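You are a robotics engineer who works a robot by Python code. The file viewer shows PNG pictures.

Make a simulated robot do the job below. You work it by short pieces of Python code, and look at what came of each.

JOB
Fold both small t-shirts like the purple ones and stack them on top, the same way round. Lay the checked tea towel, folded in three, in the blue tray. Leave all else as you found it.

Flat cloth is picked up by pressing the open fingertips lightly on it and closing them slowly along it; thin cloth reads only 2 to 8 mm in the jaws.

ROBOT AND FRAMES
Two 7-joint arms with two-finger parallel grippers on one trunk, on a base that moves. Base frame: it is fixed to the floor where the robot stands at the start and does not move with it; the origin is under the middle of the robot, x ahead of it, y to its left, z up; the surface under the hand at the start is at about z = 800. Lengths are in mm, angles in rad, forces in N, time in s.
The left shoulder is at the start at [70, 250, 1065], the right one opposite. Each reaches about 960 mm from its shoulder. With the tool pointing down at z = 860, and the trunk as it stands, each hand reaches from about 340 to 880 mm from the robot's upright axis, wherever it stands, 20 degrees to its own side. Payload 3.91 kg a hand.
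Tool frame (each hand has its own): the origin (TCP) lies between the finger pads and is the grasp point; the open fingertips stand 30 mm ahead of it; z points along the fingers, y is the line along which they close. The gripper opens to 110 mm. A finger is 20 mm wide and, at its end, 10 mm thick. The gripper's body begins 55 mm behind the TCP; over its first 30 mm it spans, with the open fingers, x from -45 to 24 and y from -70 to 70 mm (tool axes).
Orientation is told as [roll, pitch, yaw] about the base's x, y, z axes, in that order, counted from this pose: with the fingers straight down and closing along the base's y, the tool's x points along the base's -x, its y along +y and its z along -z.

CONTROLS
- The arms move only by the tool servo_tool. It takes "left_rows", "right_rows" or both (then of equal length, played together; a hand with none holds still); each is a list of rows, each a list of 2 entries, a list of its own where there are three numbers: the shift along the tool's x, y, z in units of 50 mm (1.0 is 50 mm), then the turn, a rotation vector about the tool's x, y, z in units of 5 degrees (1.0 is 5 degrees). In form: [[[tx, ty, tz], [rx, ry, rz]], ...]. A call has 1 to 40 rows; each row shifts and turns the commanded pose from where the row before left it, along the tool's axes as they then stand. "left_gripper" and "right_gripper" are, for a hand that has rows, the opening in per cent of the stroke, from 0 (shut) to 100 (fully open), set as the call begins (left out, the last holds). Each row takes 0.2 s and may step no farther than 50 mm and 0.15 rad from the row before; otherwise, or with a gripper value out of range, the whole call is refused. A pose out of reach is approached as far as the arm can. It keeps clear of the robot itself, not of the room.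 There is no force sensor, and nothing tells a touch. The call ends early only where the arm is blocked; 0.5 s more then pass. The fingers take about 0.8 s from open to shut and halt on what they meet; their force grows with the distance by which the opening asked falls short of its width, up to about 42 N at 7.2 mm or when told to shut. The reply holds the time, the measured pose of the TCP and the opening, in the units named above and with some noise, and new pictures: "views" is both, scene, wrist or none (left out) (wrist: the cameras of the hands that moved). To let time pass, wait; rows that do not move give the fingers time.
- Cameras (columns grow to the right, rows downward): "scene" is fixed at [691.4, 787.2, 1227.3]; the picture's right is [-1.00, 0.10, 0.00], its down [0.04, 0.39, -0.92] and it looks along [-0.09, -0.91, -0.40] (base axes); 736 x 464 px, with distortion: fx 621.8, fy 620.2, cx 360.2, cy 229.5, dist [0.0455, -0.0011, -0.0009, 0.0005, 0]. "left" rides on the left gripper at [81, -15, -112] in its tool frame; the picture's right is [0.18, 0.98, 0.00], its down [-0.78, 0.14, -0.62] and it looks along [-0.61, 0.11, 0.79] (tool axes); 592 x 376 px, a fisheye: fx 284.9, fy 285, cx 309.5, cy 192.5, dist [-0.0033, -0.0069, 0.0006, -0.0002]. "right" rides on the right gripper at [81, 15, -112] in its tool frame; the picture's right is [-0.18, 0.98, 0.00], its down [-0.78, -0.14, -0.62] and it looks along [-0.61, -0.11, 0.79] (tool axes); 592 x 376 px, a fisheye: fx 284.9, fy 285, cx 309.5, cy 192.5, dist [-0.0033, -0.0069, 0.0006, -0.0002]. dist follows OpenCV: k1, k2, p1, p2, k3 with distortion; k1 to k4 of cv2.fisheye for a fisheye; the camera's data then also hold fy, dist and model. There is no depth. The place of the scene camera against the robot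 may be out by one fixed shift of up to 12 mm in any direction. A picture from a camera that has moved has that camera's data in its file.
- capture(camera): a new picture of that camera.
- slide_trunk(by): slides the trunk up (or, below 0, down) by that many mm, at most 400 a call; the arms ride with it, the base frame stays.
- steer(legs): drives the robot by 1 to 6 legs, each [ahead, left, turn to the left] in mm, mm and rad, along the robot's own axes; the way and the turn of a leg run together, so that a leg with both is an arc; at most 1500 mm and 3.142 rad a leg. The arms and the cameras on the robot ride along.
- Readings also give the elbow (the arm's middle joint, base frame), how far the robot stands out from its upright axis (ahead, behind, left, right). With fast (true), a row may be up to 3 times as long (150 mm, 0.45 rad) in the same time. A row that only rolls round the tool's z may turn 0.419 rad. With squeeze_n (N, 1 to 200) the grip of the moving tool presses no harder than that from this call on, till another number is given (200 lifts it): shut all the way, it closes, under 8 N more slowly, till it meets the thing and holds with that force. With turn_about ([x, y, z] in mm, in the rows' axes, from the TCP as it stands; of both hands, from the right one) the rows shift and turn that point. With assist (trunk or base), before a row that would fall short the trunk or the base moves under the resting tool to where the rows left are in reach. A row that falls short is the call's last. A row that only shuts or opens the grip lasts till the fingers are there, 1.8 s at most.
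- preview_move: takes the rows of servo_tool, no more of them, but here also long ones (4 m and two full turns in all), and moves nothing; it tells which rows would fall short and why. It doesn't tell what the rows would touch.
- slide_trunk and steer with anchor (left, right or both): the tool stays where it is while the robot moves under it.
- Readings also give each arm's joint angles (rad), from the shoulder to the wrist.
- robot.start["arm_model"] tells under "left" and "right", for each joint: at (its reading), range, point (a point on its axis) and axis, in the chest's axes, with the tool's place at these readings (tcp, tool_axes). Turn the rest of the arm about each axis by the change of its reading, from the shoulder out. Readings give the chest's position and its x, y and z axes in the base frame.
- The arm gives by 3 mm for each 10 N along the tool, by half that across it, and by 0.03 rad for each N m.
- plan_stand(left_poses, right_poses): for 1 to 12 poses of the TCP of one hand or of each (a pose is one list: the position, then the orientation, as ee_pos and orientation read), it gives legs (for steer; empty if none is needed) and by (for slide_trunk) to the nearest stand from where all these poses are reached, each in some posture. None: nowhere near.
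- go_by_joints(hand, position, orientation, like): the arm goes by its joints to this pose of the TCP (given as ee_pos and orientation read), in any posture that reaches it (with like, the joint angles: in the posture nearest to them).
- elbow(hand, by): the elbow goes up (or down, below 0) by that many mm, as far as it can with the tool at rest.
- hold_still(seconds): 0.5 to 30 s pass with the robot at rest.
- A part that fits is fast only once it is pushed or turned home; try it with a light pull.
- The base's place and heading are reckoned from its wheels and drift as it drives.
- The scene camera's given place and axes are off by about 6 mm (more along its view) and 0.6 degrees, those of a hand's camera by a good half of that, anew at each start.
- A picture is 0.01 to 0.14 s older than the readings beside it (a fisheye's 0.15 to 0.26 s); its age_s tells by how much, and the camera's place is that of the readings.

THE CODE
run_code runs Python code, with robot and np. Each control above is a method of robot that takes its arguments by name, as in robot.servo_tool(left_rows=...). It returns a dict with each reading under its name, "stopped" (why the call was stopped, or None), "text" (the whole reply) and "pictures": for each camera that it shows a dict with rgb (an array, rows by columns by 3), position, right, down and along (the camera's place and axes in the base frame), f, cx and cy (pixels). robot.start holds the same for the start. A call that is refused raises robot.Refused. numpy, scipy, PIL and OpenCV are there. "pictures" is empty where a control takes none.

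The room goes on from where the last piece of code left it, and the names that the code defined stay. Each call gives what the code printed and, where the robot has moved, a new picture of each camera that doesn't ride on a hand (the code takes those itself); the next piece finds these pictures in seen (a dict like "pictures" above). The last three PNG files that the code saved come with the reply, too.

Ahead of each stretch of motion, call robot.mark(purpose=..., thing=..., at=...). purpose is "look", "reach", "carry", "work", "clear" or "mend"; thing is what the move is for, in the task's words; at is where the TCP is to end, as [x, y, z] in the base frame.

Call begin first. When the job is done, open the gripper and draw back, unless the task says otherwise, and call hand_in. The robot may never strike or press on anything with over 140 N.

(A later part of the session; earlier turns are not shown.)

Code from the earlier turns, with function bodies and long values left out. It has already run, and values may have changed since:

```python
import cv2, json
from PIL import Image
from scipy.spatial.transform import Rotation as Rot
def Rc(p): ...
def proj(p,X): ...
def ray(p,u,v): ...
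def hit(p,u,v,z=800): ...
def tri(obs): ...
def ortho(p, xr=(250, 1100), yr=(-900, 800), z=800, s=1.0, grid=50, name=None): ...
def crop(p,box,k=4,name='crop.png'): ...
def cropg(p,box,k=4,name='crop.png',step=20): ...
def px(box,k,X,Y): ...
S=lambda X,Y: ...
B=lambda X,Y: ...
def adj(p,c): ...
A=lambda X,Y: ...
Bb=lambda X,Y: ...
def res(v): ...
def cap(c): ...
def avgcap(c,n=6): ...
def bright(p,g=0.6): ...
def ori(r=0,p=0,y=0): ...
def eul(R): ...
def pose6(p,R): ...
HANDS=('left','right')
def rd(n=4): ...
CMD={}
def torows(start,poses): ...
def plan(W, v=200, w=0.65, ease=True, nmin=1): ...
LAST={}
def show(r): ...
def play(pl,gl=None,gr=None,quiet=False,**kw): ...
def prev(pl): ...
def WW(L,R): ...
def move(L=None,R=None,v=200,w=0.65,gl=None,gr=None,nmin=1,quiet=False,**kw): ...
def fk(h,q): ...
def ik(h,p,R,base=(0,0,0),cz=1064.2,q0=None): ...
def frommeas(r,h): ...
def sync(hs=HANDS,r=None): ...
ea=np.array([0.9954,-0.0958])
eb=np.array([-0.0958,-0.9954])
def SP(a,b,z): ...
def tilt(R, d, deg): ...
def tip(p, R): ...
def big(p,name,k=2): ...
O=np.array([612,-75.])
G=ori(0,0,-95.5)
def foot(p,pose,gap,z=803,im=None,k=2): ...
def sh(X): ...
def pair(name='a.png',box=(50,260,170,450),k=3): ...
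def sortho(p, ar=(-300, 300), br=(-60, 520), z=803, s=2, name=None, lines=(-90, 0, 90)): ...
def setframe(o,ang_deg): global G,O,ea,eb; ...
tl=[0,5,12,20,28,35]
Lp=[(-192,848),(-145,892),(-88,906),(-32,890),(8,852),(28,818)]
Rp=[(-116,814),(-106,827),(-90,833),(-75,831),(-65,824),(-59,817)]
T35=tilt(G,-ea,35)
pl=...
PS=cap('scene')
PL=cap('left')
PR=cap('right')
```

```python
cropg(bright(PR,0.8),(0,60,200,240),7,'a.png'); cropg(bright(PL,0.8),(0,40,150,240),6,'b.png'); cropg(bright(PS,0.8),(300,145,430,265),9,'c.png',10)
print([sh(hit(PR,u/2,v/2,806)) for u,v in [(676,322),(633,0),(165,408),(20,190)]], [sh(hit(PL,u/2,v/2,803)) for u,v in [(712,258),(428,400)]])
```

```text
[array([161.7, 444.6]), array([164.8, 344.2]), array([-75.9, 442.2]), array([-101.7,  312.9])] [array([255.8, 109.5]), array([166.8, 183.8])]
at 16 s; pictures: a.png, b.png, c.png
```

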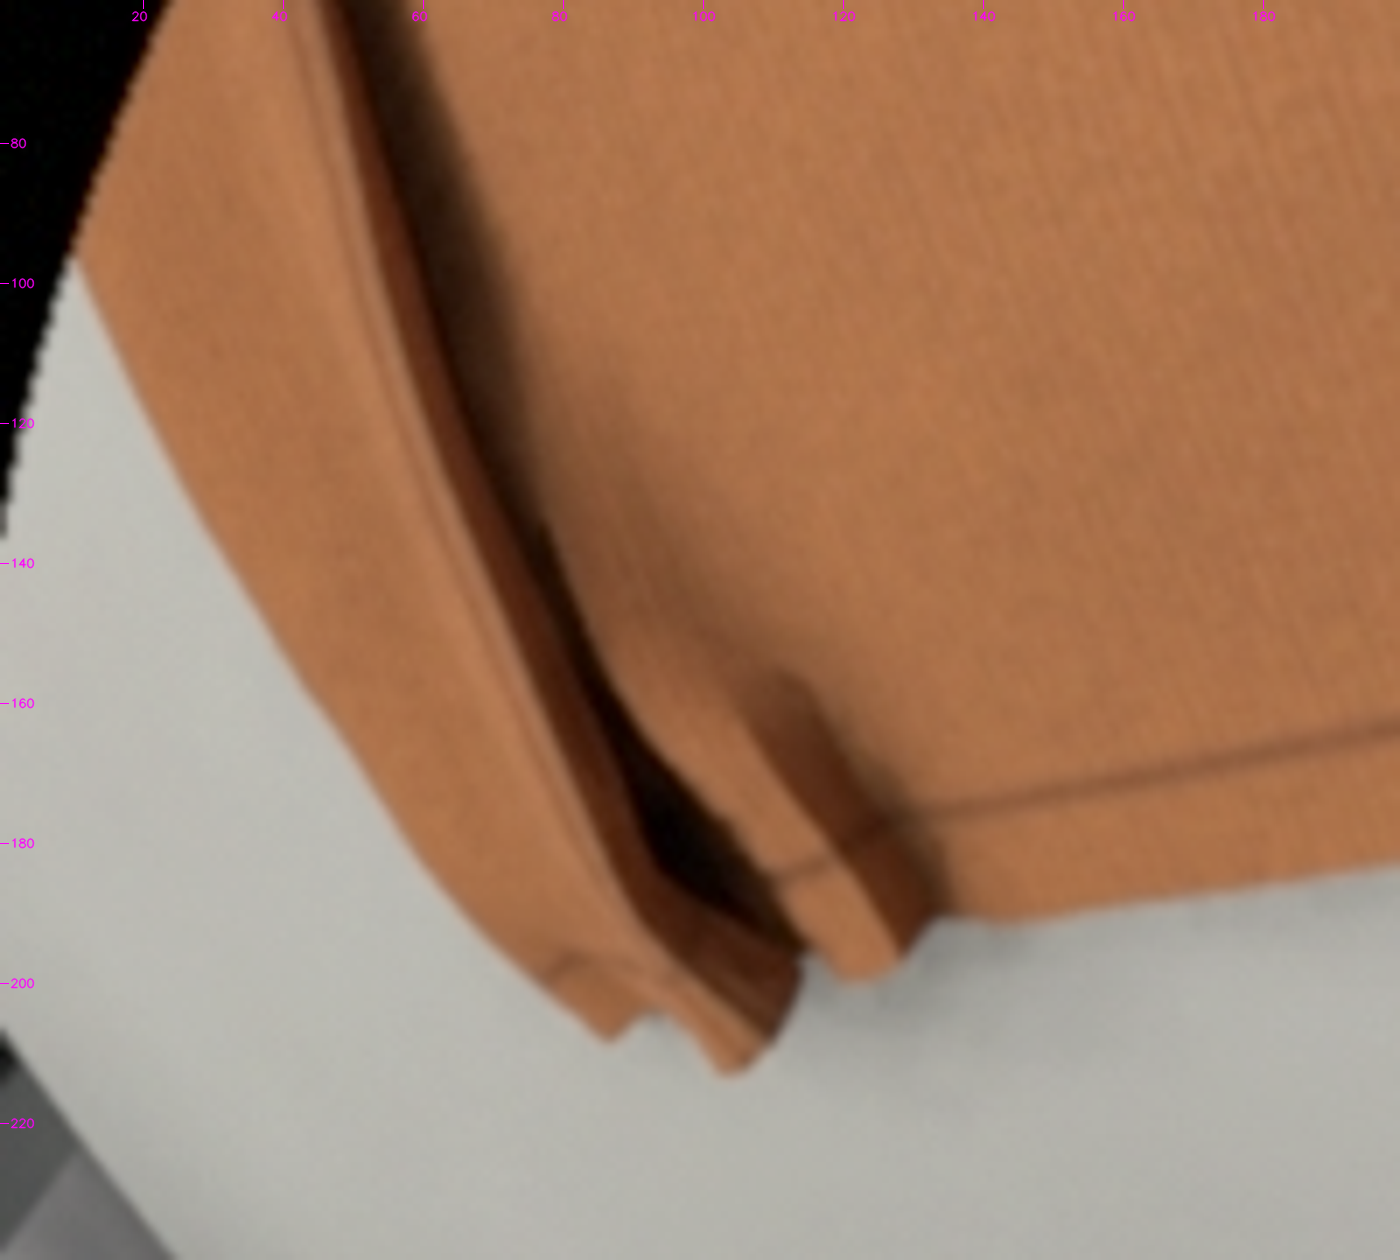

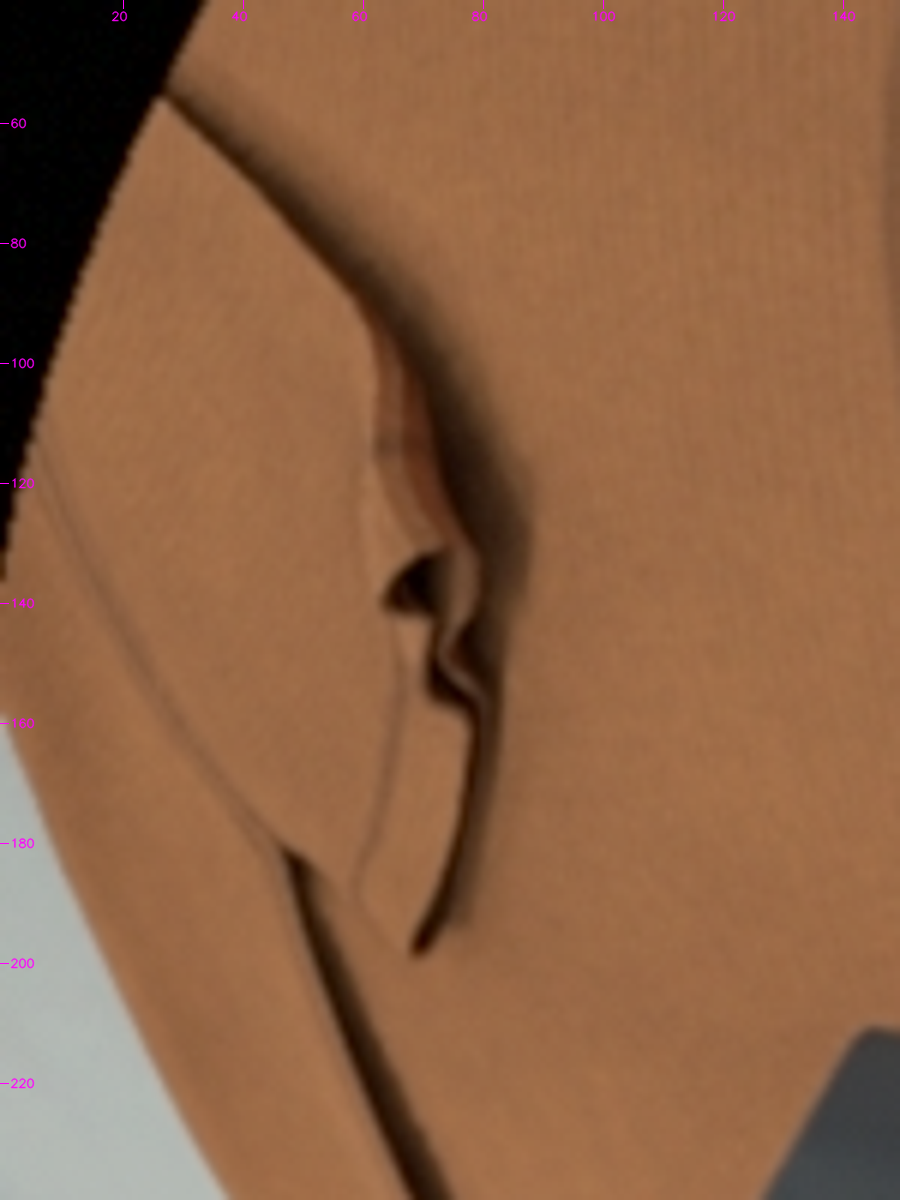

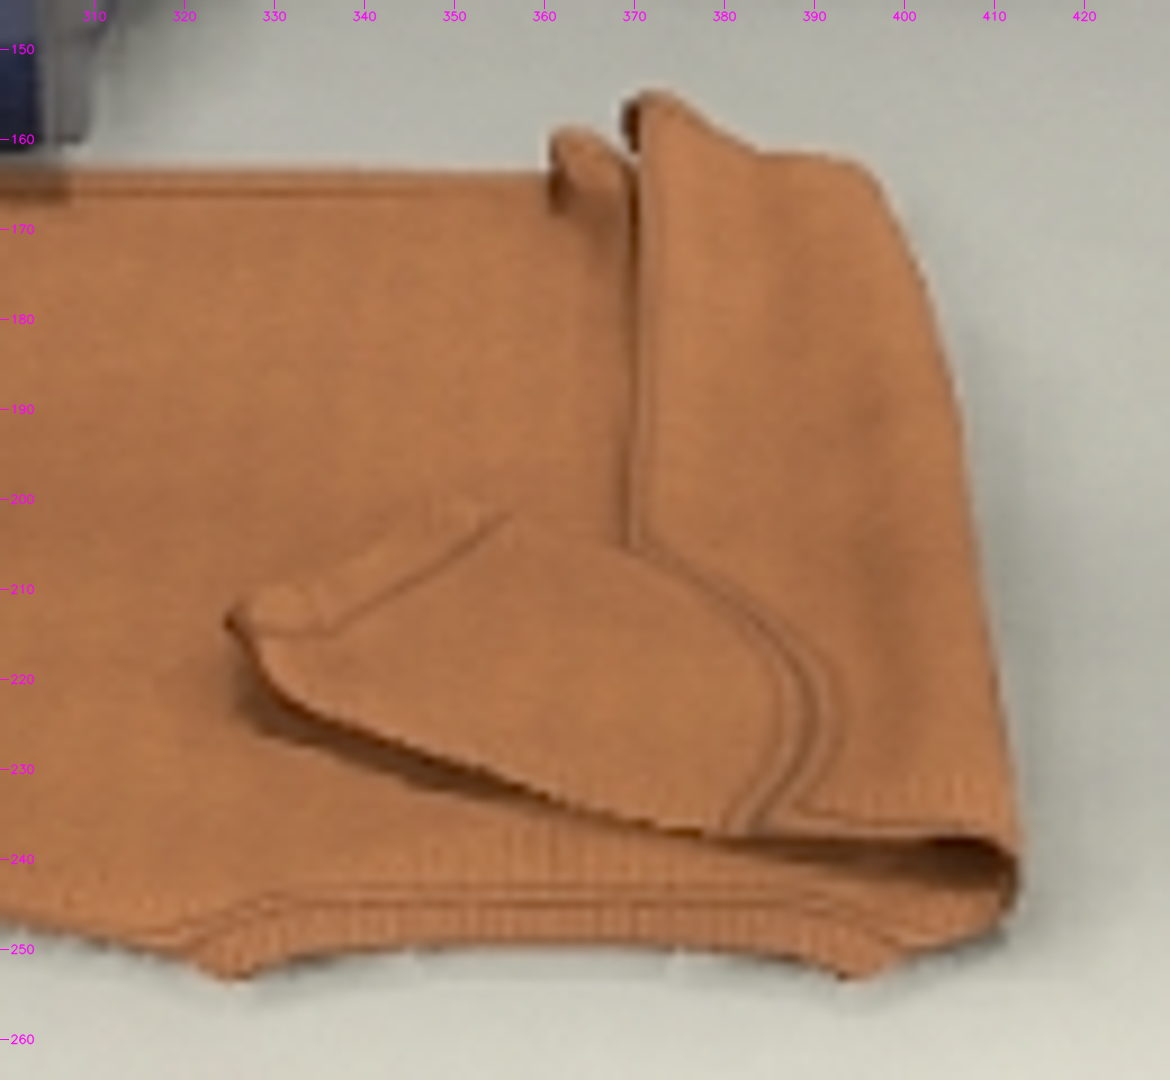

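```python
def pinch(L=None,R=None,sq=30,vd=30):
    move(L=[L] if L else None,R=[R] if R else None,v=vd,quiet=True); r0=LAST['r']
    print('touch z',[ (round(r0[h+'_ee_pos'][2],1),round(CMD[h][0][2],1)) for h in HANDS])
    robot.mark(**MK) if MK else None
    return move(L=[L] if L else None,R=[R] if R else None,gl=0 if L else None,gr=0 if R else None,nmin=3,squeeze_n=sq)
MK=dict(purpose="work",thing="orange t-shirt",at=[float(x) for x in SP(-30,120,845)])
pinch(tip(SP(228,118,799.5),G),tip(SP(141,423,799.5),G))
PS=cap('scene');PL=cap('left');PR=cap('right'); pair('b.png'); sortho(PS,name='a.png')
```

```text
touch z [(832.1, np.float64(829.5)), (831.8, np.float64(829.5))]
left [ 820.9 -220.   832.2] [  0.1   0.1 -96.5] gap 3.5 cmd [ 821.2 -217.7  829.5] q [1.581, 0.216, -1.801, 0.581, 1.766, -1.452, -1.335]
right [ 701.3 -514.7  831.9] [  0.    0.1 -96.8] gap 3.9 cmd [ 700.2 -510.9  829.5] q [1.494, 0.34, -1.548, 1.251, -1.642, 1.543, -0.538]
t 19.9 stopped None base [5.4, -430.2, 0.006] chest [5.2, -432.3, 1065.6]
at 20 s; pictures: scene, b.png, a.png
```

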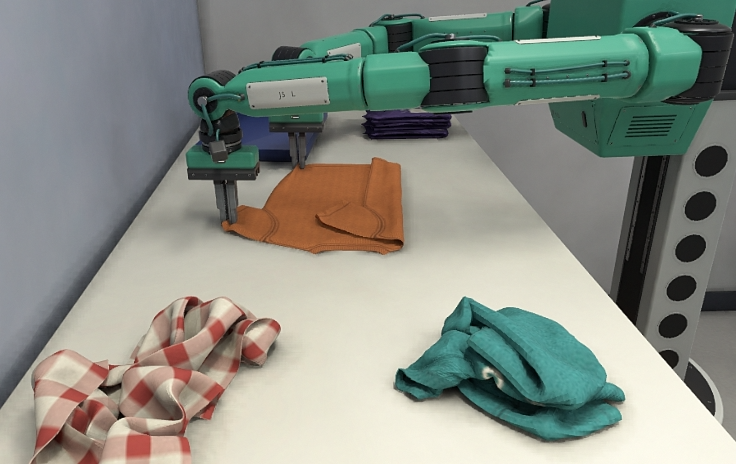

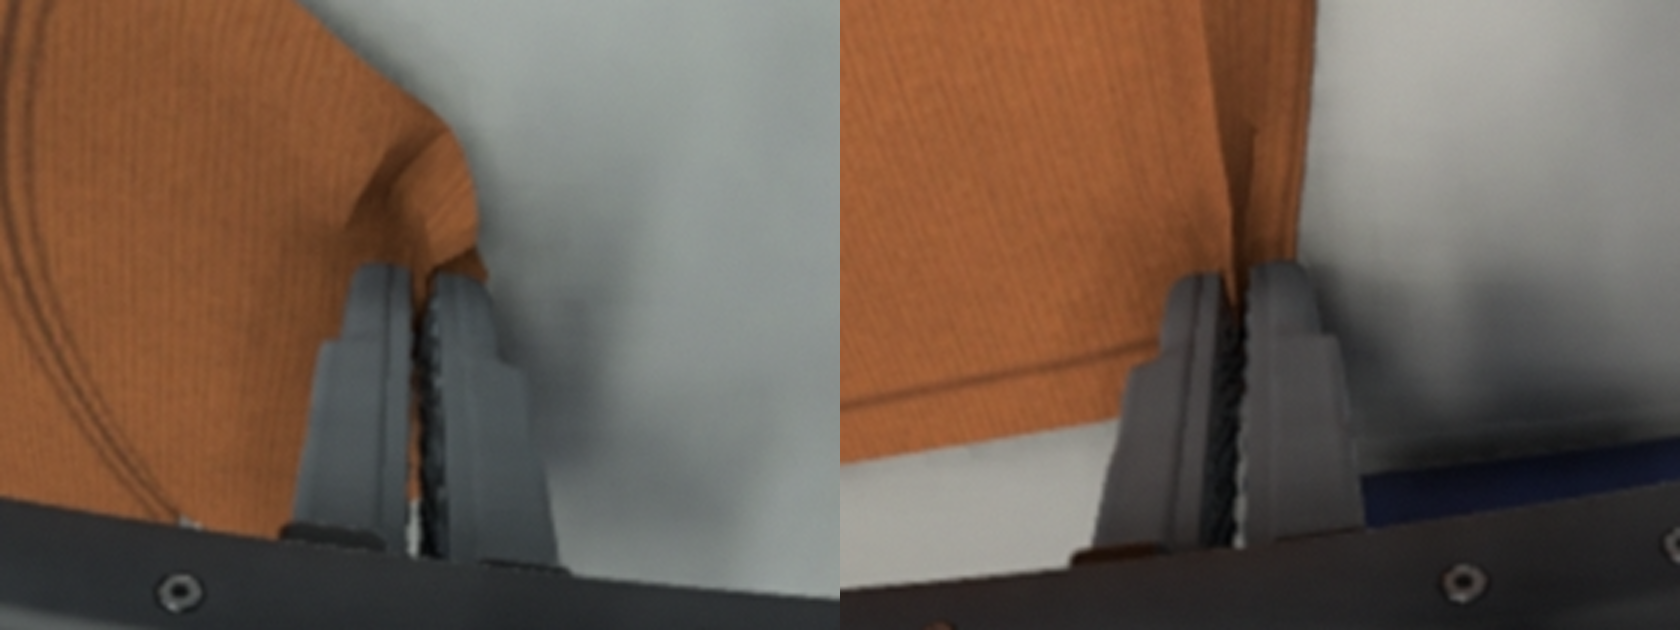

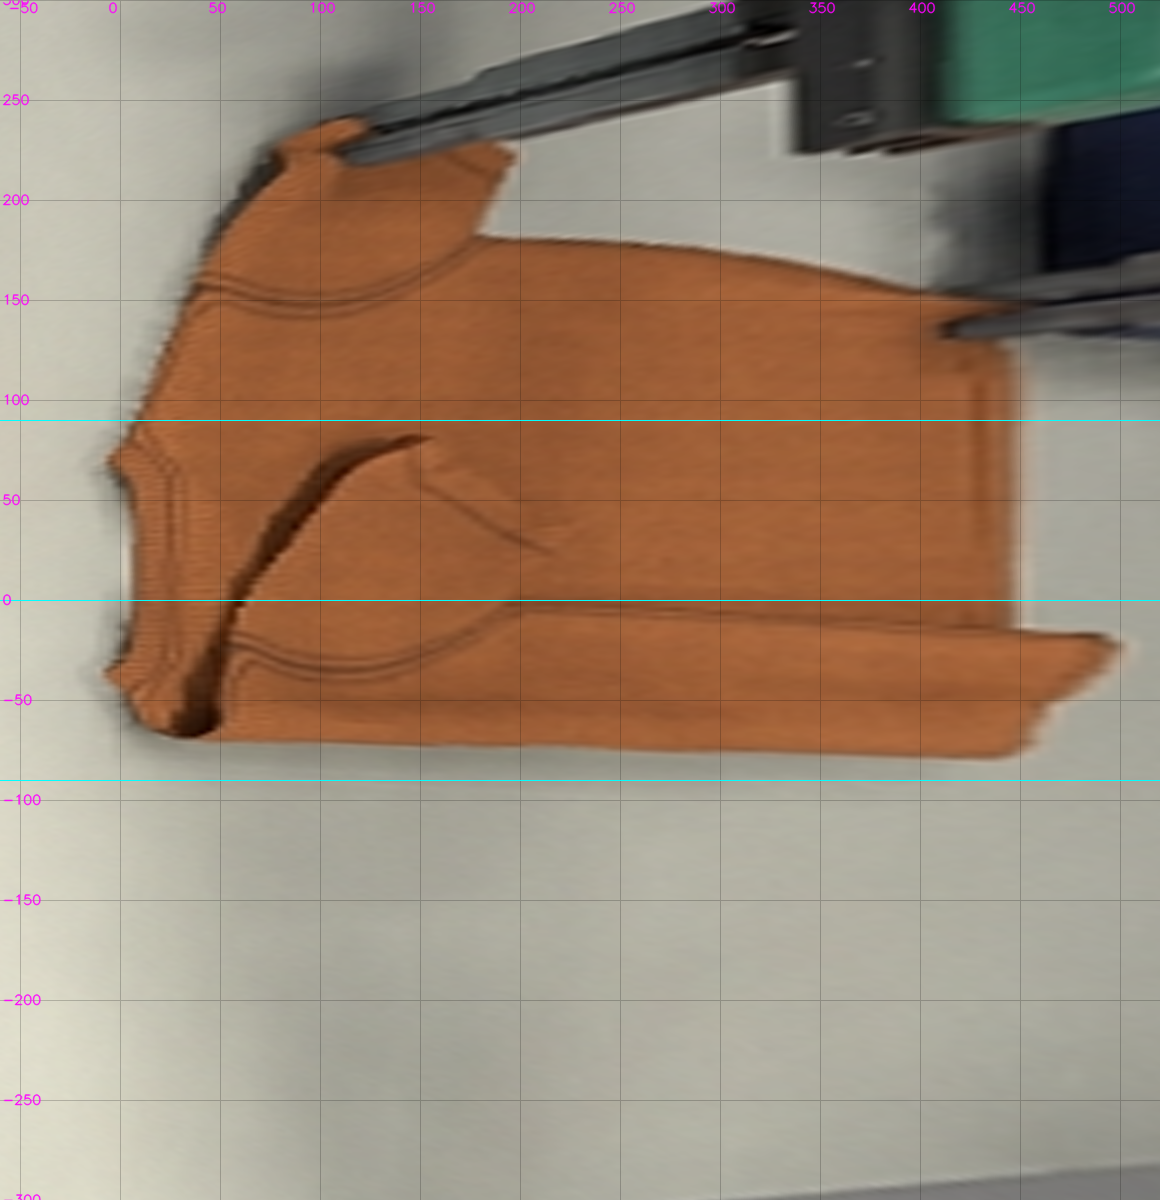

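```python
setframe(O+17*ea,-7.6)
print(sh(CMD['left'][0]),sh(CMD['right'][0]))
tl=[0,6,14,24,33,40]
Lp=[(196,848),(150,892),(94,906),(42,893),(4,860),(-15,830)]
Rp=[(128,816),(116,831),(98,838),(82,836),(72,828),(66,820)]
pl=plan(WW([tip(SP(a,115,z),tilt(G,ea,t)) for (a,z),t in zip(Lp,tl)],[tip(SP(a,421,z),tilt(G,ea,t)) for (a,z),t in zip(Rp,tl)]),v=130)
prev(pl); play(pl)
PS=cap('scene');PL=cap('left');PR=cap('right')
sortho(PS,name='a.png',z=808,ar=(-200,200)); big(PL,'b.png'); big(PR,'c.png')
```

```text
[213.2 113.9] [132.1 420.5]
14 rows: every row is in reach
left [ 573.8 -186.2  852. ] [ 40.   -0.1 -97.6] gap 3.3 cmd [ 575.7 -186.   853. ] q [1.726, 1.025, -1.948, 2.204, 0.789, -1.044, -0.257]
right [ 616.9 -501.3  843.6] [ 40.    0.2 -97.5] gap 4.1 cmd [ 615.5 -500.   843. ] q [1.541, 0.48, -1.738, 1.939, -2.37, 1.468, 0.133]
t 24.0 stopped None base [5.4, -430.2, 0.006] chest [4.5, -431.0, 1064.2]
at 24 s; pictures: scene, a.png, b.png, c.png
```

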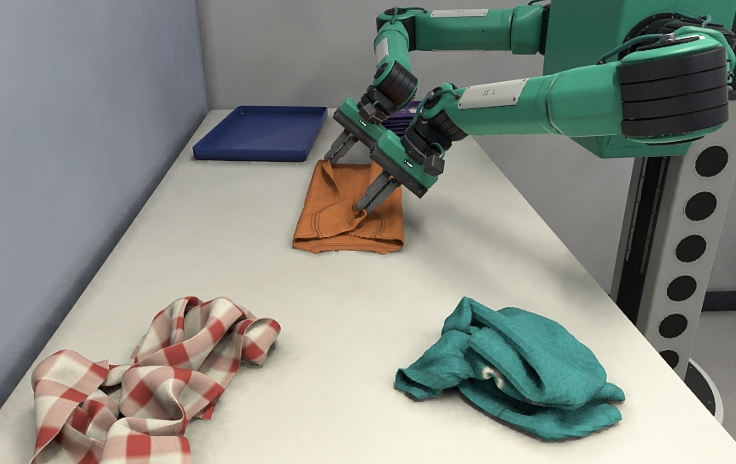

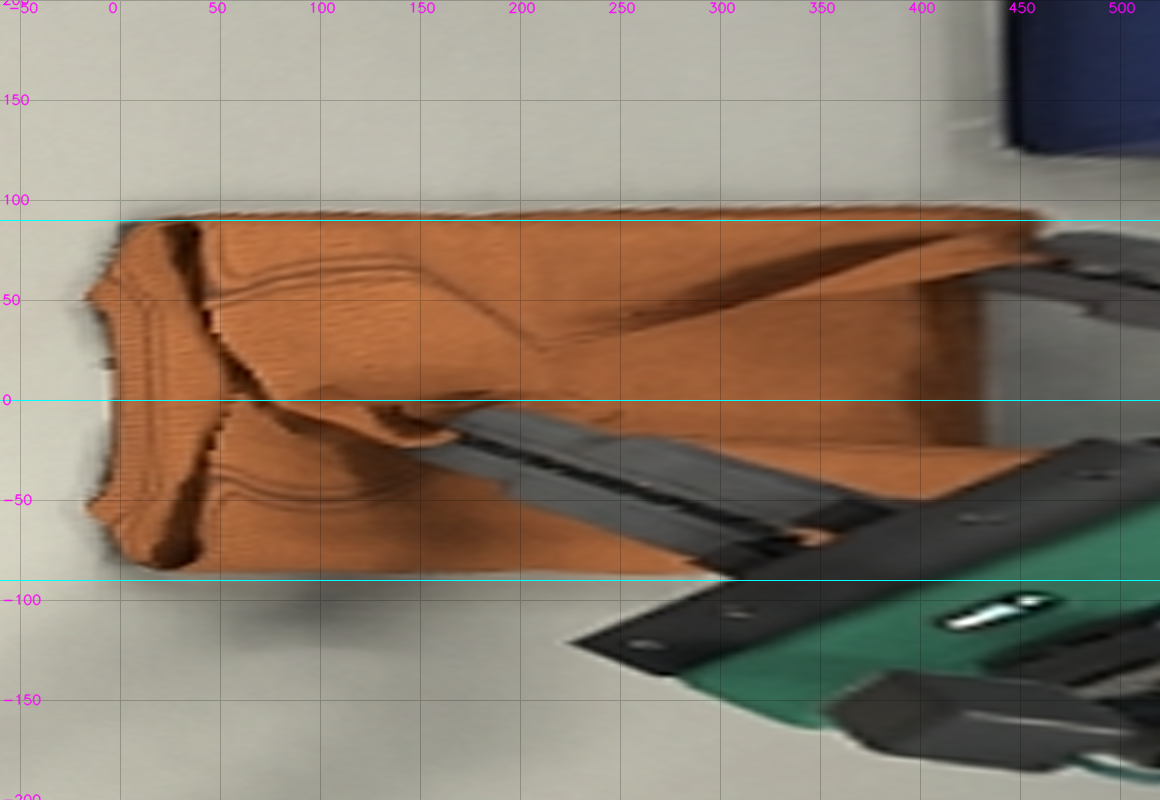

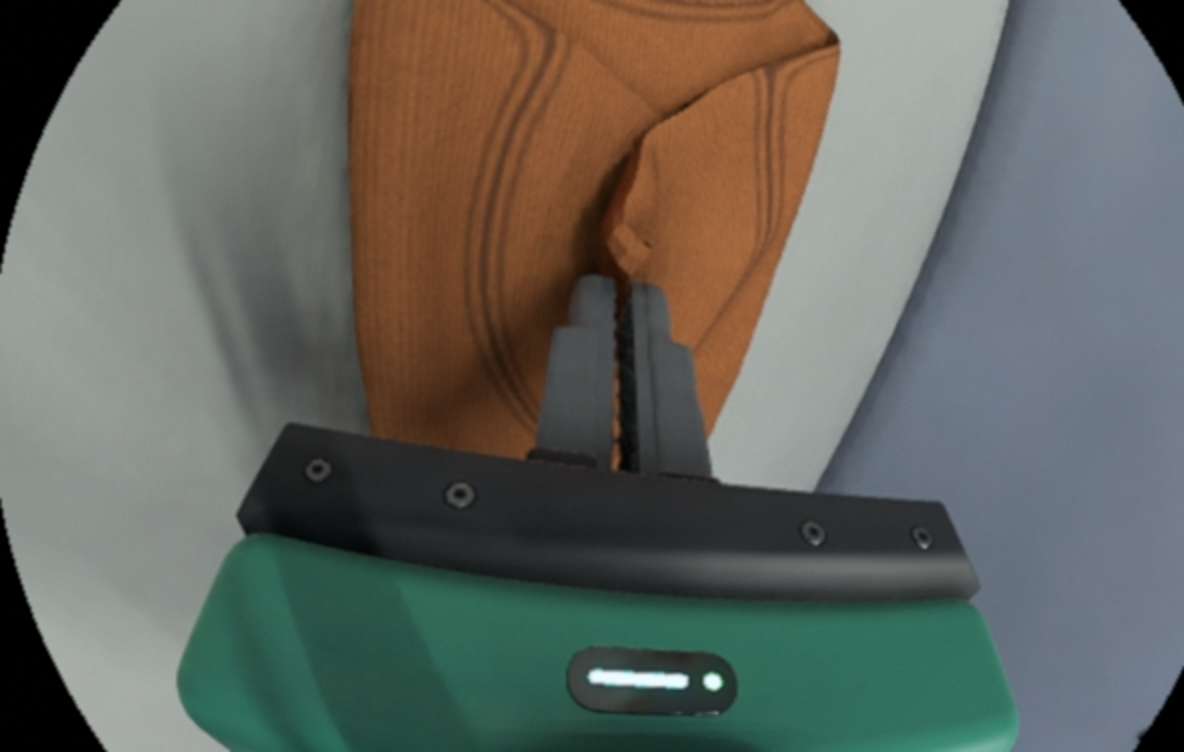

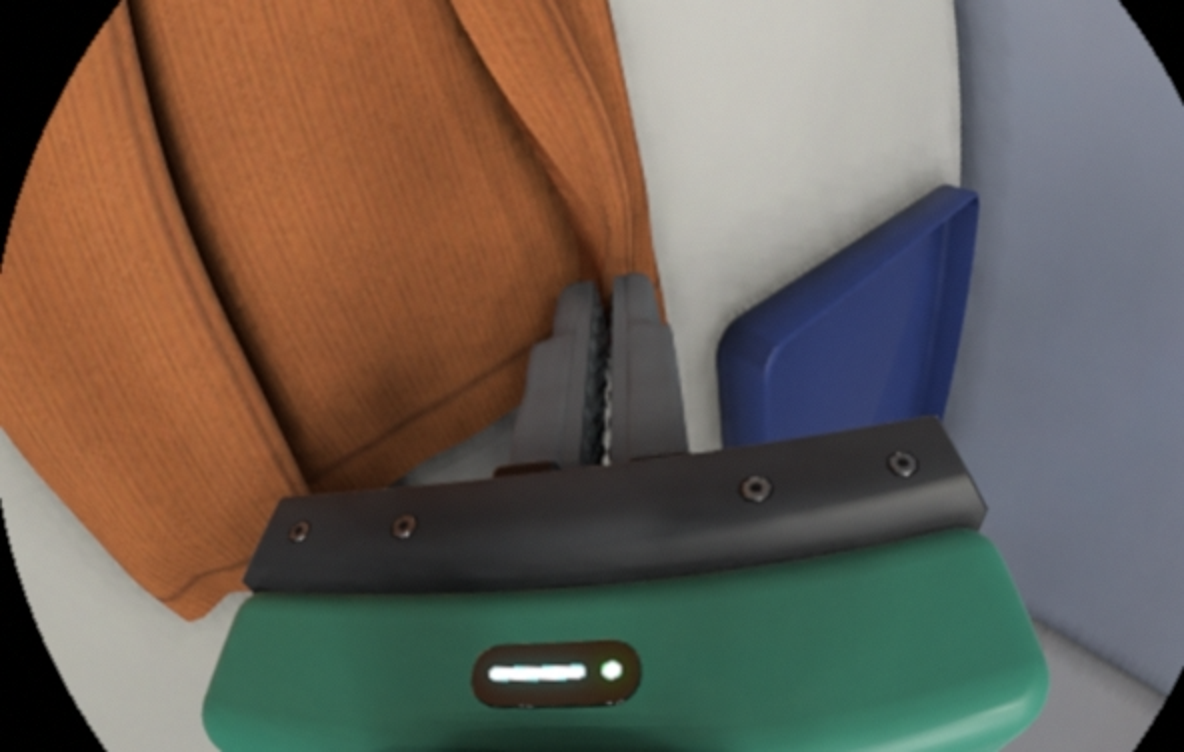

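```python
print('wall',hit(PS,700,310,0),hit(PS,660,312,0))
def links(h,q,base,cz):
    p,R,J=fk(h,q); Rb=Rot.from_euler('z',base[2]).as_matrix(); f=lambda x:Rb@(x+[8,0,0])+[base[0],base[1],cz]
    sh_,el,wr=f(J[1][0]),f(J[3][0]),f(J[5][0]); T=f(p); R=Rb@R
    camp=T+R@np.array([81,-15 if h=='left' else 15,-112])
    return [(sh_,el,58),(el,wr,52),(wr,wr+R[:,2]*80,60),(T+R@[-10,-45,-85],T+R@[-10,45,-85],40),(camp,camp,22)]
def segd(a,b,c,d):
    t=np.linspace(0,1,15)[:,None]; return np.min(np.linalg.norm((a+t*(b-a))[:,None]-(c+t*(d-c))[None],axis=-1))
def clear(LL,RR): return min(segd(a,b,c,d)-r1-r2 for a,b,r1 in LL for c,d,r2 in RR)
def evalseq(seq,base,cz=1064,verbose=False,q0=None):
    q={h:np.array(LAST['r'][h+'_joint angles']) for h in HANDS} if q0 is None else dict(q0); worst=1e9; err=0
    for L_,R_ in seq:
        e=0
        for h,ps in (('left',L_),('right',R_)):
            q[h],e1,e2=ik(h,ps[0],ps[1],base,cz,q[h]); e=max(e,e1+200*e2)
        c=clear(links('left',q['left'],base,cz),links('right',q['right'],base,cz)); worst=min(worst,c); err=max(err,e)
        if verbose: print(L_[0].round(0),q['left'].round(2),R_[0].round(0),q['right'].round(2),'clear',round(c),'err',round(e,1))
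    return round(worst),round(err,1)
GF=ori(0,0,-187.6); GN=ori(0,0,-7.6)
def halfseq(far_left=True,lean=10):
    s=[]
    for b,z,t in [(420,800,0),(340,945,8),(225,990,15),(110,945,25),(40,835,35),(205,810,-10),(60,1040,0)]:
        F=tip(SP(66,b,z),tilt(tilt(GF,-ea,lean),eb,t)); N=tip(SP(-60,b,z),tilt(tilt(GN,ea,lean),eb,t))
        s.append((F,N) if far_left else (N,F))
    return s
for base in [(5,-430,0),(5,-250,0),(60,-250,0),(60,-200,-0.3),(60,-100,-0.5),(80,-150,-0.5),(80,-50,-0.65),(100,-250,-0.4)]:
    print(base,evalseq(halfseq(),base),evalseq(halfseq(),base,1160))
```

```text
wall [ -752.5543047  -1102.98666953     0.        ] [ -600.09300599 -1102.10888323     0.        ]
(5, -430, 0) (-25, np.float64(175.4)) (-24, np.float64(178.3))
(5, -250, 0) (-29, np.float64(36.4)) (-39, np.float64(45.8))
(60, -250, 0) (-5, np.float64(6.6)) (-15, np.float64(15.2))
(60, -200, -0.3) (42, np.float64(64.4)) (52, np.float64(62.5))
(60, -100, -0.5) (55, np.float64(50.2)) (55, np.float64(46.5))
(80, -150, -0.5) (55, np.float64(95.0)) (55, np.float64(88.1))
(80, -50, -0.65) (55, np.float64(57.1)) (55, np.float64(50.2))
(100, -250, -0.4) (51, np.float64(153.0)) (55, np.float64(145.2))
at 24 s; pictures: none, as the robot has not moved
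```

```python
for base in [(60,-100,-0.5),(60,-200,-0.3)]:
    print(base); evalseq(halfseq(),base,verbose=True)
```

```text
(60, -100, -0.5)
[ 640. -502.  830.] [ 1.49 -0.08 -1.57  0.76  1.68 -1.59 -1.94] [ 505. -484.  830.] [ 1.83  0.58 -2.04  1.88 -1.6   1.1  -2.22] clear 55 err 0.0
[ 651. -419.  974.] [ 1.63  0.24 -1.42  1.19  1.77 -1.66 -1.8 ] [ 516. -401.  974.] [ 2.    0.4  -1.82  1.87 -1.43  1.42 -2.1 ] clear 55 err 0.0
[ 667. -301. 1019.] [ 1.64  0.57 -1.32  1.51  1.85 -1.65 -1.8 ] [ 532. -283. 1019.] [ 2.06  0.09 -1.72  1.72 -1.36  1.59 -1.96] clear 55 err 0.0
[ 683. -183.  972.] [ 1.46  0.93 -1.23  1.75  1.88 -1.49 -1.97] [ 547. -165.  972.] [ 1.97 -0.27 -1.72  1.49 -1.43  1.74 -1.85] clear 55 err 0.0
[ 692. -109.  859.] [ 1.2   1.16 -1.25  1.82  1.94 -1.2  -2.29] [557. -91. 859.] [ 1.47 -0.4  -1.6   1.4  -1.97  2.01 -1.85] clear 67 err 50.2
[ 668. -294.  839.] [ 1.51  0.43 -1.59  1.4   1.66 -1.72 -1.78] [ 532. -276.  839.] [ 1.22  0.24 -1.31  1.85 -1.94  1.59 -1.98] clear 55 err 0.0
[ 688. -145. 1070.] [ 1.78  0.8  -1.38  1.61  1.92 -1.96 -1.86] [ 552. -127. 1070.] [ 1.72 -0.22 -1.21  1.48 -1.62  1.87 -1.82] clear 55 err 0.0
(60, -200, -0.3)
[ 640. -502.  830.] [ 1.52 -0.09 -1.64  0.95  1.74 -1.55 -1.95] [ 505. -484.  830.] [ 1.73  0.7  -1.9   2.1  -1.75  1.26 -1.88] clear 55 err 0.0
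[ 651. -419.  974.] [ 1.68  0.2  -1.49  1.28  1.85 -1.63 -1.89] [ 516. -401.  974.] [ 1.96  0.44 -1.73  2.   -1.45  1.54 -1.79] clear 55 err 0.0
[ 667. -301. 1019.] [ 1.68  0.52 -1.39  1.52  1.92 -1.63 -1.94] [ 532. -283. 1019.] [ 2.03  0.09 -1.68  1.76 -1.33  1.67 -1.71] clear 55 err 0.0
[ 683. -183.  972.] [ 1.53  0.85 -1.32  1.69  1.96 -1.52 -2.15] [ 547. -165.  972.] [ 1.94 -0.3  -1.7   1.43 -1.39  1.81 -1.69] clear 54 err 0.0
[ 692. -109.  859.] [ 1.29  1.06 -1.33  1.7   2.   -1.29 -2.48] [557. -91. 859.] [ 1.48 -0.4  -1.6   1.32 -1.88  2.01 -1.71] clear 65 err 64.4
[ 668. -294.  839.] [ 1.55  0.38 -1.66  1.45  1.68 -1.7  -1.88] [ 532. -276.  839.] [ 1.25  0.26 -1.36  1.94 -1.97  1.6  -1.69] clear 55 err 0.0
[ 688. -145. 1070.] [ 1.82  0.73 -1.45  1.56  1.93 -1.95 -2.05] [ 552. -127. 1070.] [ 1.72 -0.24 -1.2   1.44 -1.64  1.91 -1.64] clear 42 err 0.0
at 24 s; pictures: none, as the robot has not moved
```

```python
import time
def halfseq(lean=8,tend=28):
    s=[]
    for b,z,t in [(420,800,0),(225,990,10),(40,835,tend),(205,810,-10)]:
        F=tip(SP(66,b,z),tilt(tilt(GF,-ea,lean),eb,t)); N=tip(SP(-60,b,z),tilt(tilt(GN,ea,lean),eb,t))
        s.append((F,N))
    return s
t0=time.time()
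q0={'left':np.array([1.49,0.2,-1.57,1.0,1.68,-1.59,-1.94]),'right':np.array([1.6,0.3,-1.6,1.8,-1.6,1.4,-1.9])}
for bx in (60,120):
  for by in (-150,-75,0):
    print(bx,by,[(th,evalseq(halfseq(),(bx,by,th),q0=q0)) for th in (-0.15,-0.3,-0.45,-0.6)])
print(time.time()-t0)
```

```text
60 -150 [(-0.15, (25, np.float64(30.9))), (-0.3, (33, np.float64(0.0))), (-0.45, (45, np.float64(56.1))), (-0.6, (45, np.float64(119.9)))]
60 -75 [(-0.15, (19, np.float64(102.2))), (-0.3, (31, np.float64(41.0))), (-0.45, (45, np.float64(0.0))), (-0.6, (45, np.float64(47.4)))]
60 0 [(-0.15, (9, np.float64(176.2))), (-0.3, (17, np.float64(112.5))), (-0.45, (26, np.float64(56.5))), (-0.6, (34, np.float64(12.1)))]
120 -150 [(-0.15, (41, np.float64(9.6))), (-0.3, (45, np.float64(0.0))), (-0.45, (45, np.float64(41.6))), (-0.6, (45, np.float64(102.3)))]
120 -75 [(-0.15, (31, np.float64(84.0))), (-0.3, (39, np.float64(19.6))), (-0.45, (45, np.float64(0.0))), (-0.6, (45, np.float64(25.8)))]
120 0 [(-0.15, (24, np.float64(160.3))), (-0.3, (29, np.float64(94.2))), (-0.45, (36, np.float64(33.9))), (-0.6, (45, np.float64(0.0)))]
61.29525971412659
at 24 s; pictures: none, as the robot has not moved
```

```python
robot.mark(purpose="clear",thing="orange t-shirt",at=[float(x) for x in SP(-70,130,930)])
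T40=tilt(G,ea,40)
move(L=[tip(SP(-16,115,834),T40)],R=[tip(SP(65,421,824),T40)],gl=18,gr=18,nmin=2,quiet=True)
pl=plan(WW([tip(SP(-50,115,838),tilt(G,ea,36)),tip(SP(-75,130,865),tilt(ori(0,0,-105),ea,24)),tip(SP(-70,200,900),ori(0,0,-130))],
           [tip(SP(32,421,826),tilt(G,ea,36)),tip(SP(0,425,860),tilt(ori(0,0,-88),ea,24)),tip(SP(-60,450,900),ori(0,0,-60))]),v=[90,160,180],w=0.72)
prev(pl); play(pl)
PS=cap('scene');PL=cap('left');PR=cap('right')
sortho(PS,name='a.png',z=808,ar=(-200,200)); big(PL,'b.png'); big(PR,'c.png')
```

```text
10 rows: every row is in reach
left [ 527.5 -268.2  929. ] [-1.000e-01  0.000e+00 -1.302e+02] gap 18.0 cmd [ 529.1 -265.5  930. ] q [1.922, 0.707, -1.861, 1.951, 1.798, -1.422, -1.086]
right [ 507.  -517.4  930.1] [  0.4   0.3 -60.1] gap 17.7 cmd [ 505.9 -514.7  930. ] q [1.653, 0.567, -1.522, 1.96, -1.477, 1.621, -0.693]
t 27.4 stopped None base [5.4, -430.2, 0.006] chest [5.7, -430.9, 1067.5]
at 27 s; pictures: scene, a.png, b.png, c.png
```

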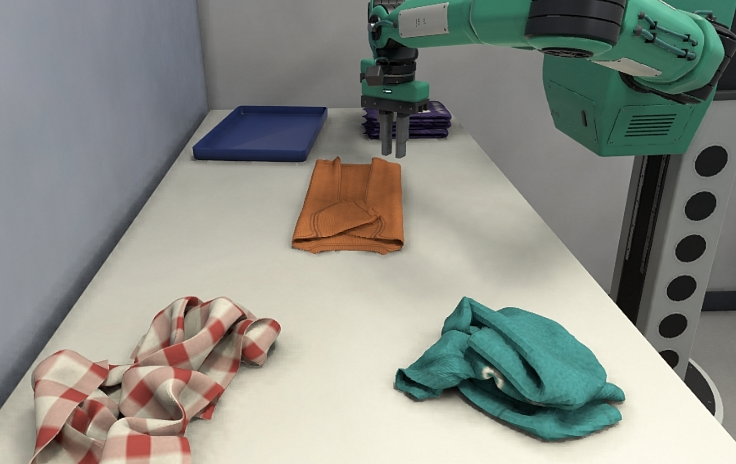

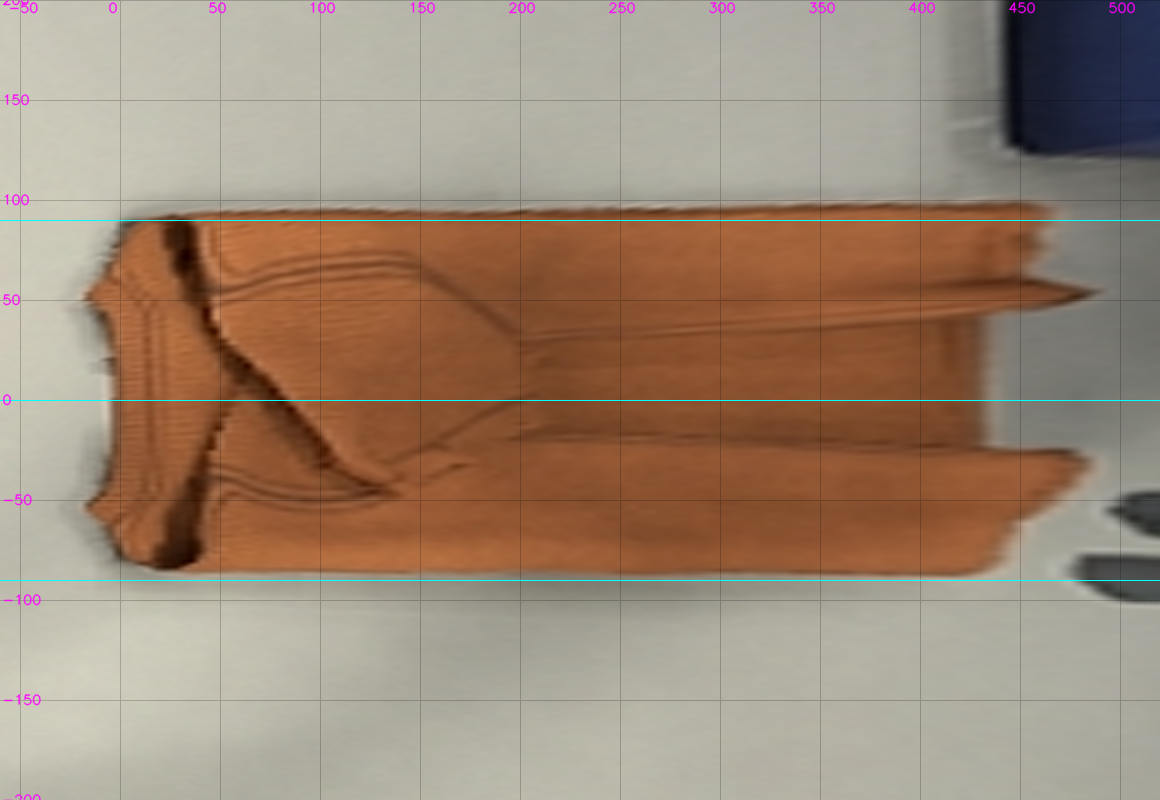

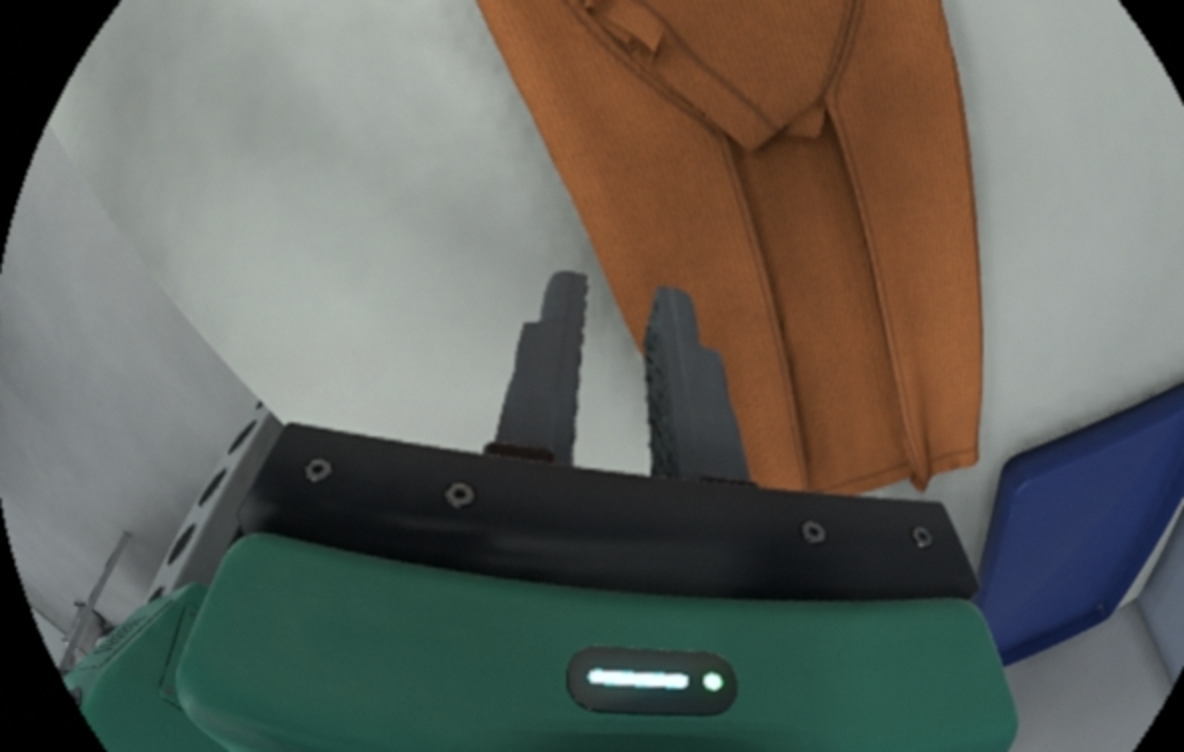

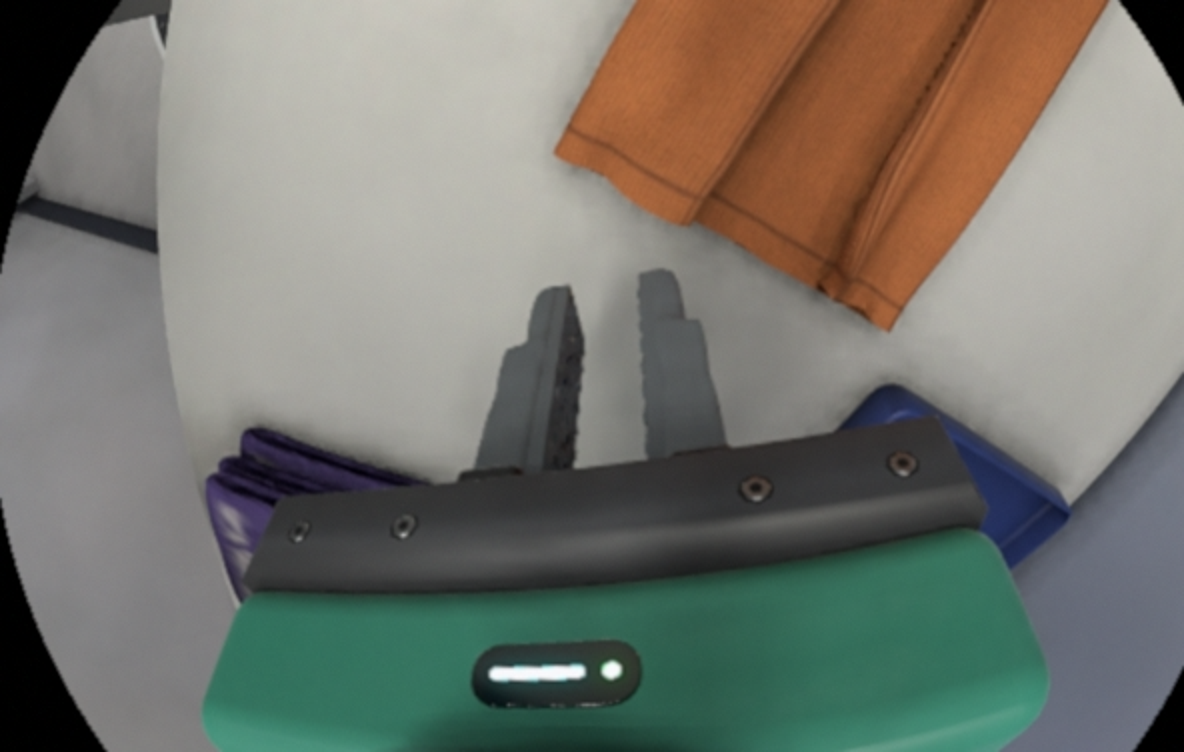

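```python
BASE=np.array([2.,-432,0.002])
def steer_to(x,y,th,**kw):
    global BASE
    d=Rot.from_euler('z',-BASE[2]).as_matrix()[:2,:2]@(np.array([x,y])-BASE[:2]); t=th-BASE[2]
    V=np.eye(2) if abs(t)<1e-4 else np.array([[np.sin(t)/t,-(1-np.cos(t))/t],[(1-np.cos(t))/t,np.sin(t)/t]])
    u=np.linalg.solve(V,d); r=robot.steer(legs=[[float(u[0]),float(u[1]),float(t)]],**kw); LAST['r']=r
    ca=np.array(r['chest axes'][0]); h=np.arctan2(ca[1],ca[0])
    BASE=np.array([r['chest position'][0]-4*ca[0],r['chest position'][1]-4*ca[1],h]); BASE=0.5*(BASE+np.array(r['robot x, y, heading']))
    sync(); show(r); return r
print(sh(hit(PR,555/2,152/2,806)),sh(hit(PR,890/2,330/2,808)),sh(hit(PR,760/2,257/2,803)))
robot.mark(purpose="reach",thing="orange t-shirt",at=[float(x) for x in SP(68,420,850)])
steer_to(100,-120,-0.36)
PL=cap('left');PR=cap('right');PS=cap('scene')
sortho(PL,name='a.png',z=806,ar=(-200,200)); sortho(PR,name='b.png',z=806,ar=(-200,200))
```

```text
[-92.8 441.4] [ 96.8 440.2] [ 12.7 443.4]
left [ 650.1 -151.2  928.9] [ 0.00e+00 -1.00e-01 -1.51e+02] gap 18.0 cmd [ 650.1 -151.2  928.9] q [1.922, 0.709, -1.861, 1.953, 1.796, -1.421, -1.086]
right [ 541.9 -375.9  928.3] [  0.5   0.3 -81.1] gap 17.7 cmd [ 541.9 -375.9  928.3] q [1.655, 0.567, -1.522, 1.96, -1.477, 1.623, -0.691]
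t 29.9 stopped None base [99.1, -119.9, -0.358] chest [103.6, -119.1, 1066.3]
at 30 s; pictures: scene, a.png, b.png
```

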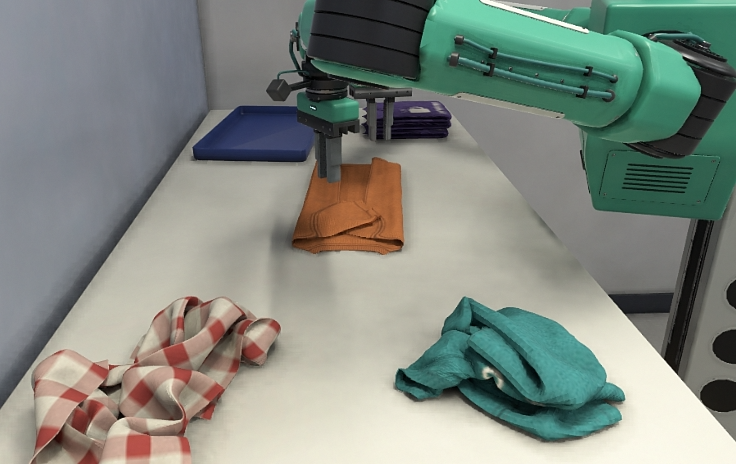

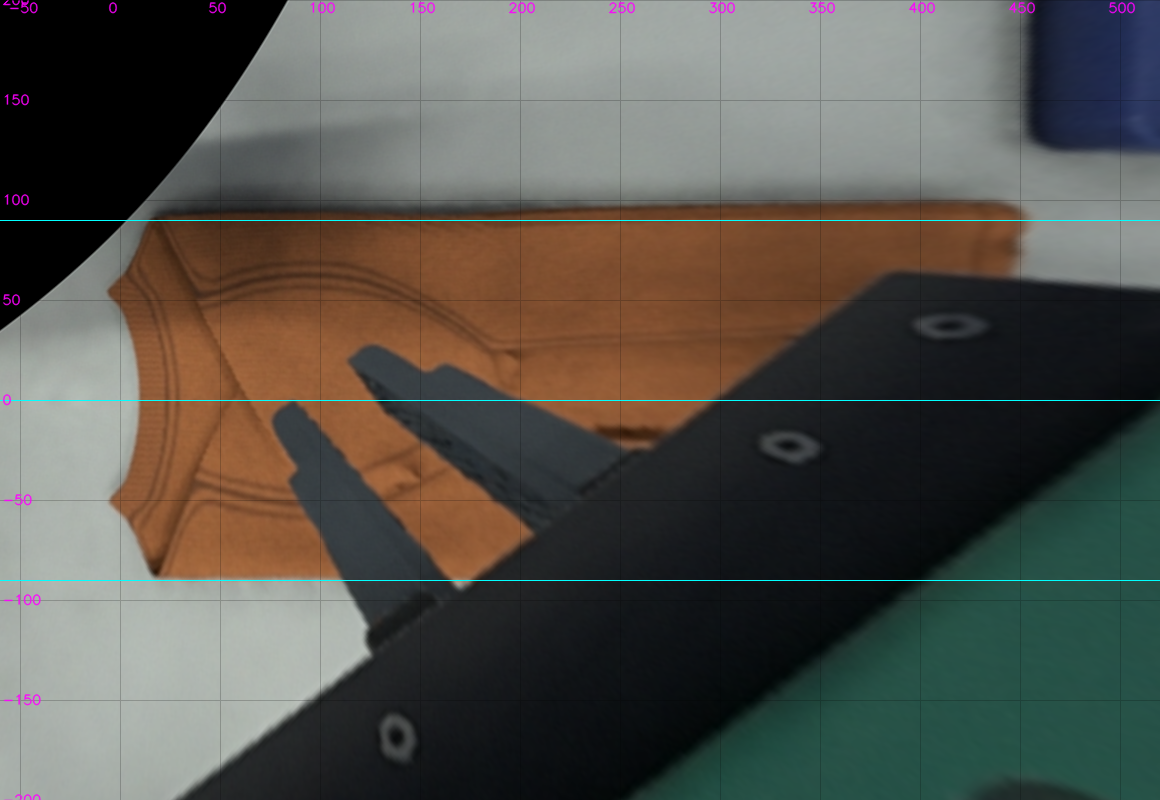

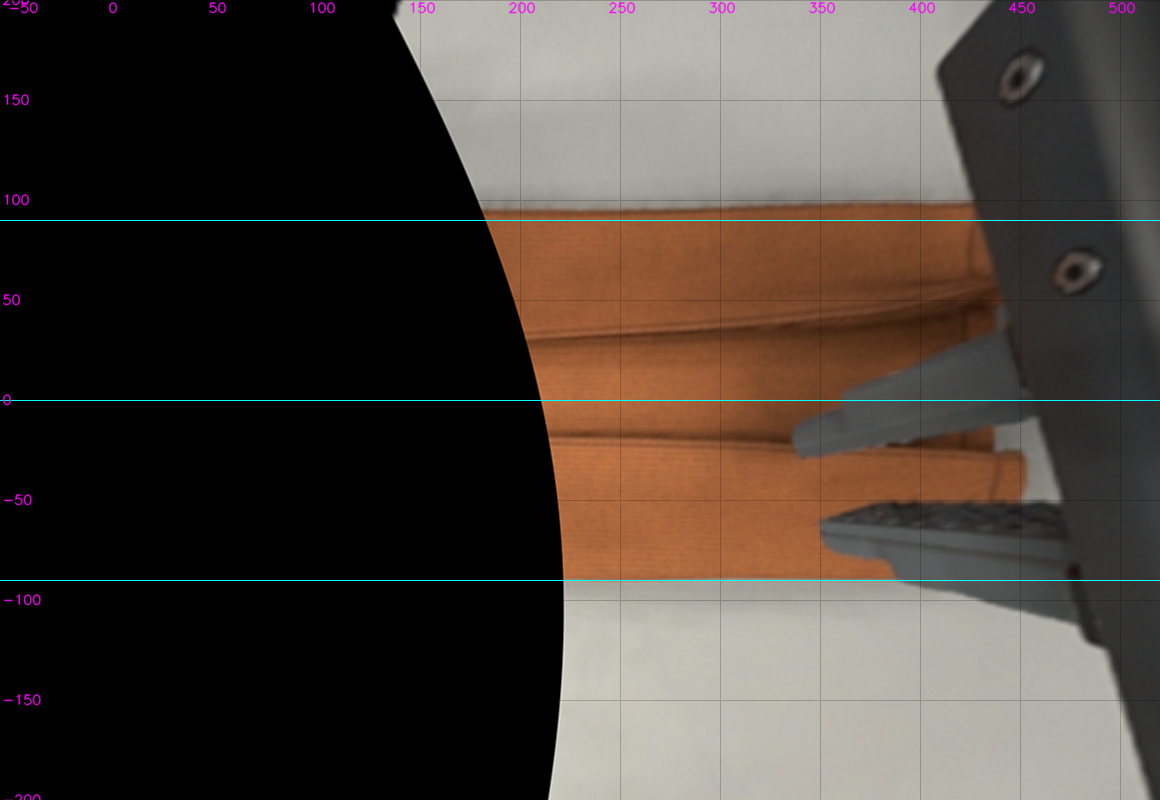

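```python
lean=8
HF=lambda t=0:tilt(tilt(GF,-ea,lean),eb,t); HN=lambda t=0:tilt(tilt(GN,ea,lean),eb,t)
pl=plan(WW([tip(SP(80,300,885),tilt(ori(0,0,-175),-ea,6)),tip(SP(72,418,836),HF())],[tip(SP(-75,400,880),tilt(ori(0,0,-30),ea,6)),tip(SP(-62,418,836),HN())]),v=220,w=0.72)
prev(pl); play(pl,gl=38,gr=38)
PS=cap('scene');PL=cap('left');PR=cap('right')
Image.fromarray(foot(PL,CMD['left'],38,806)).save('b.png'); Image.fromarray(foot(PR,CMD['right'],38,806)).save('c.png')
```

```text
11 rows: every row is in reach
left [ 645.8 -499.2  863.5] [-1.000e-01 -8.100e+00  1.725e+02] gap 38.2 cmd [ 645.1 -500.9  865.7] q [1.632, -0.213, -1.752, 0.812, 1.88, -1.515, -1.913]
right [ 503.6 -482.4  865.2] [-0.1 -8.1 -7.6] gap 37.9 cmd [ 504.  -482.1  865.7] q [1.534, 0.881, -1.562, 2.128, -1.728, 1.492, -2.117]
t 33.1 stopped None base [99.0, -120.0, -0.36] chest [103.7, -121.6, 1068.1]
at 33 s; pictures: scene, b.png, c.png
```

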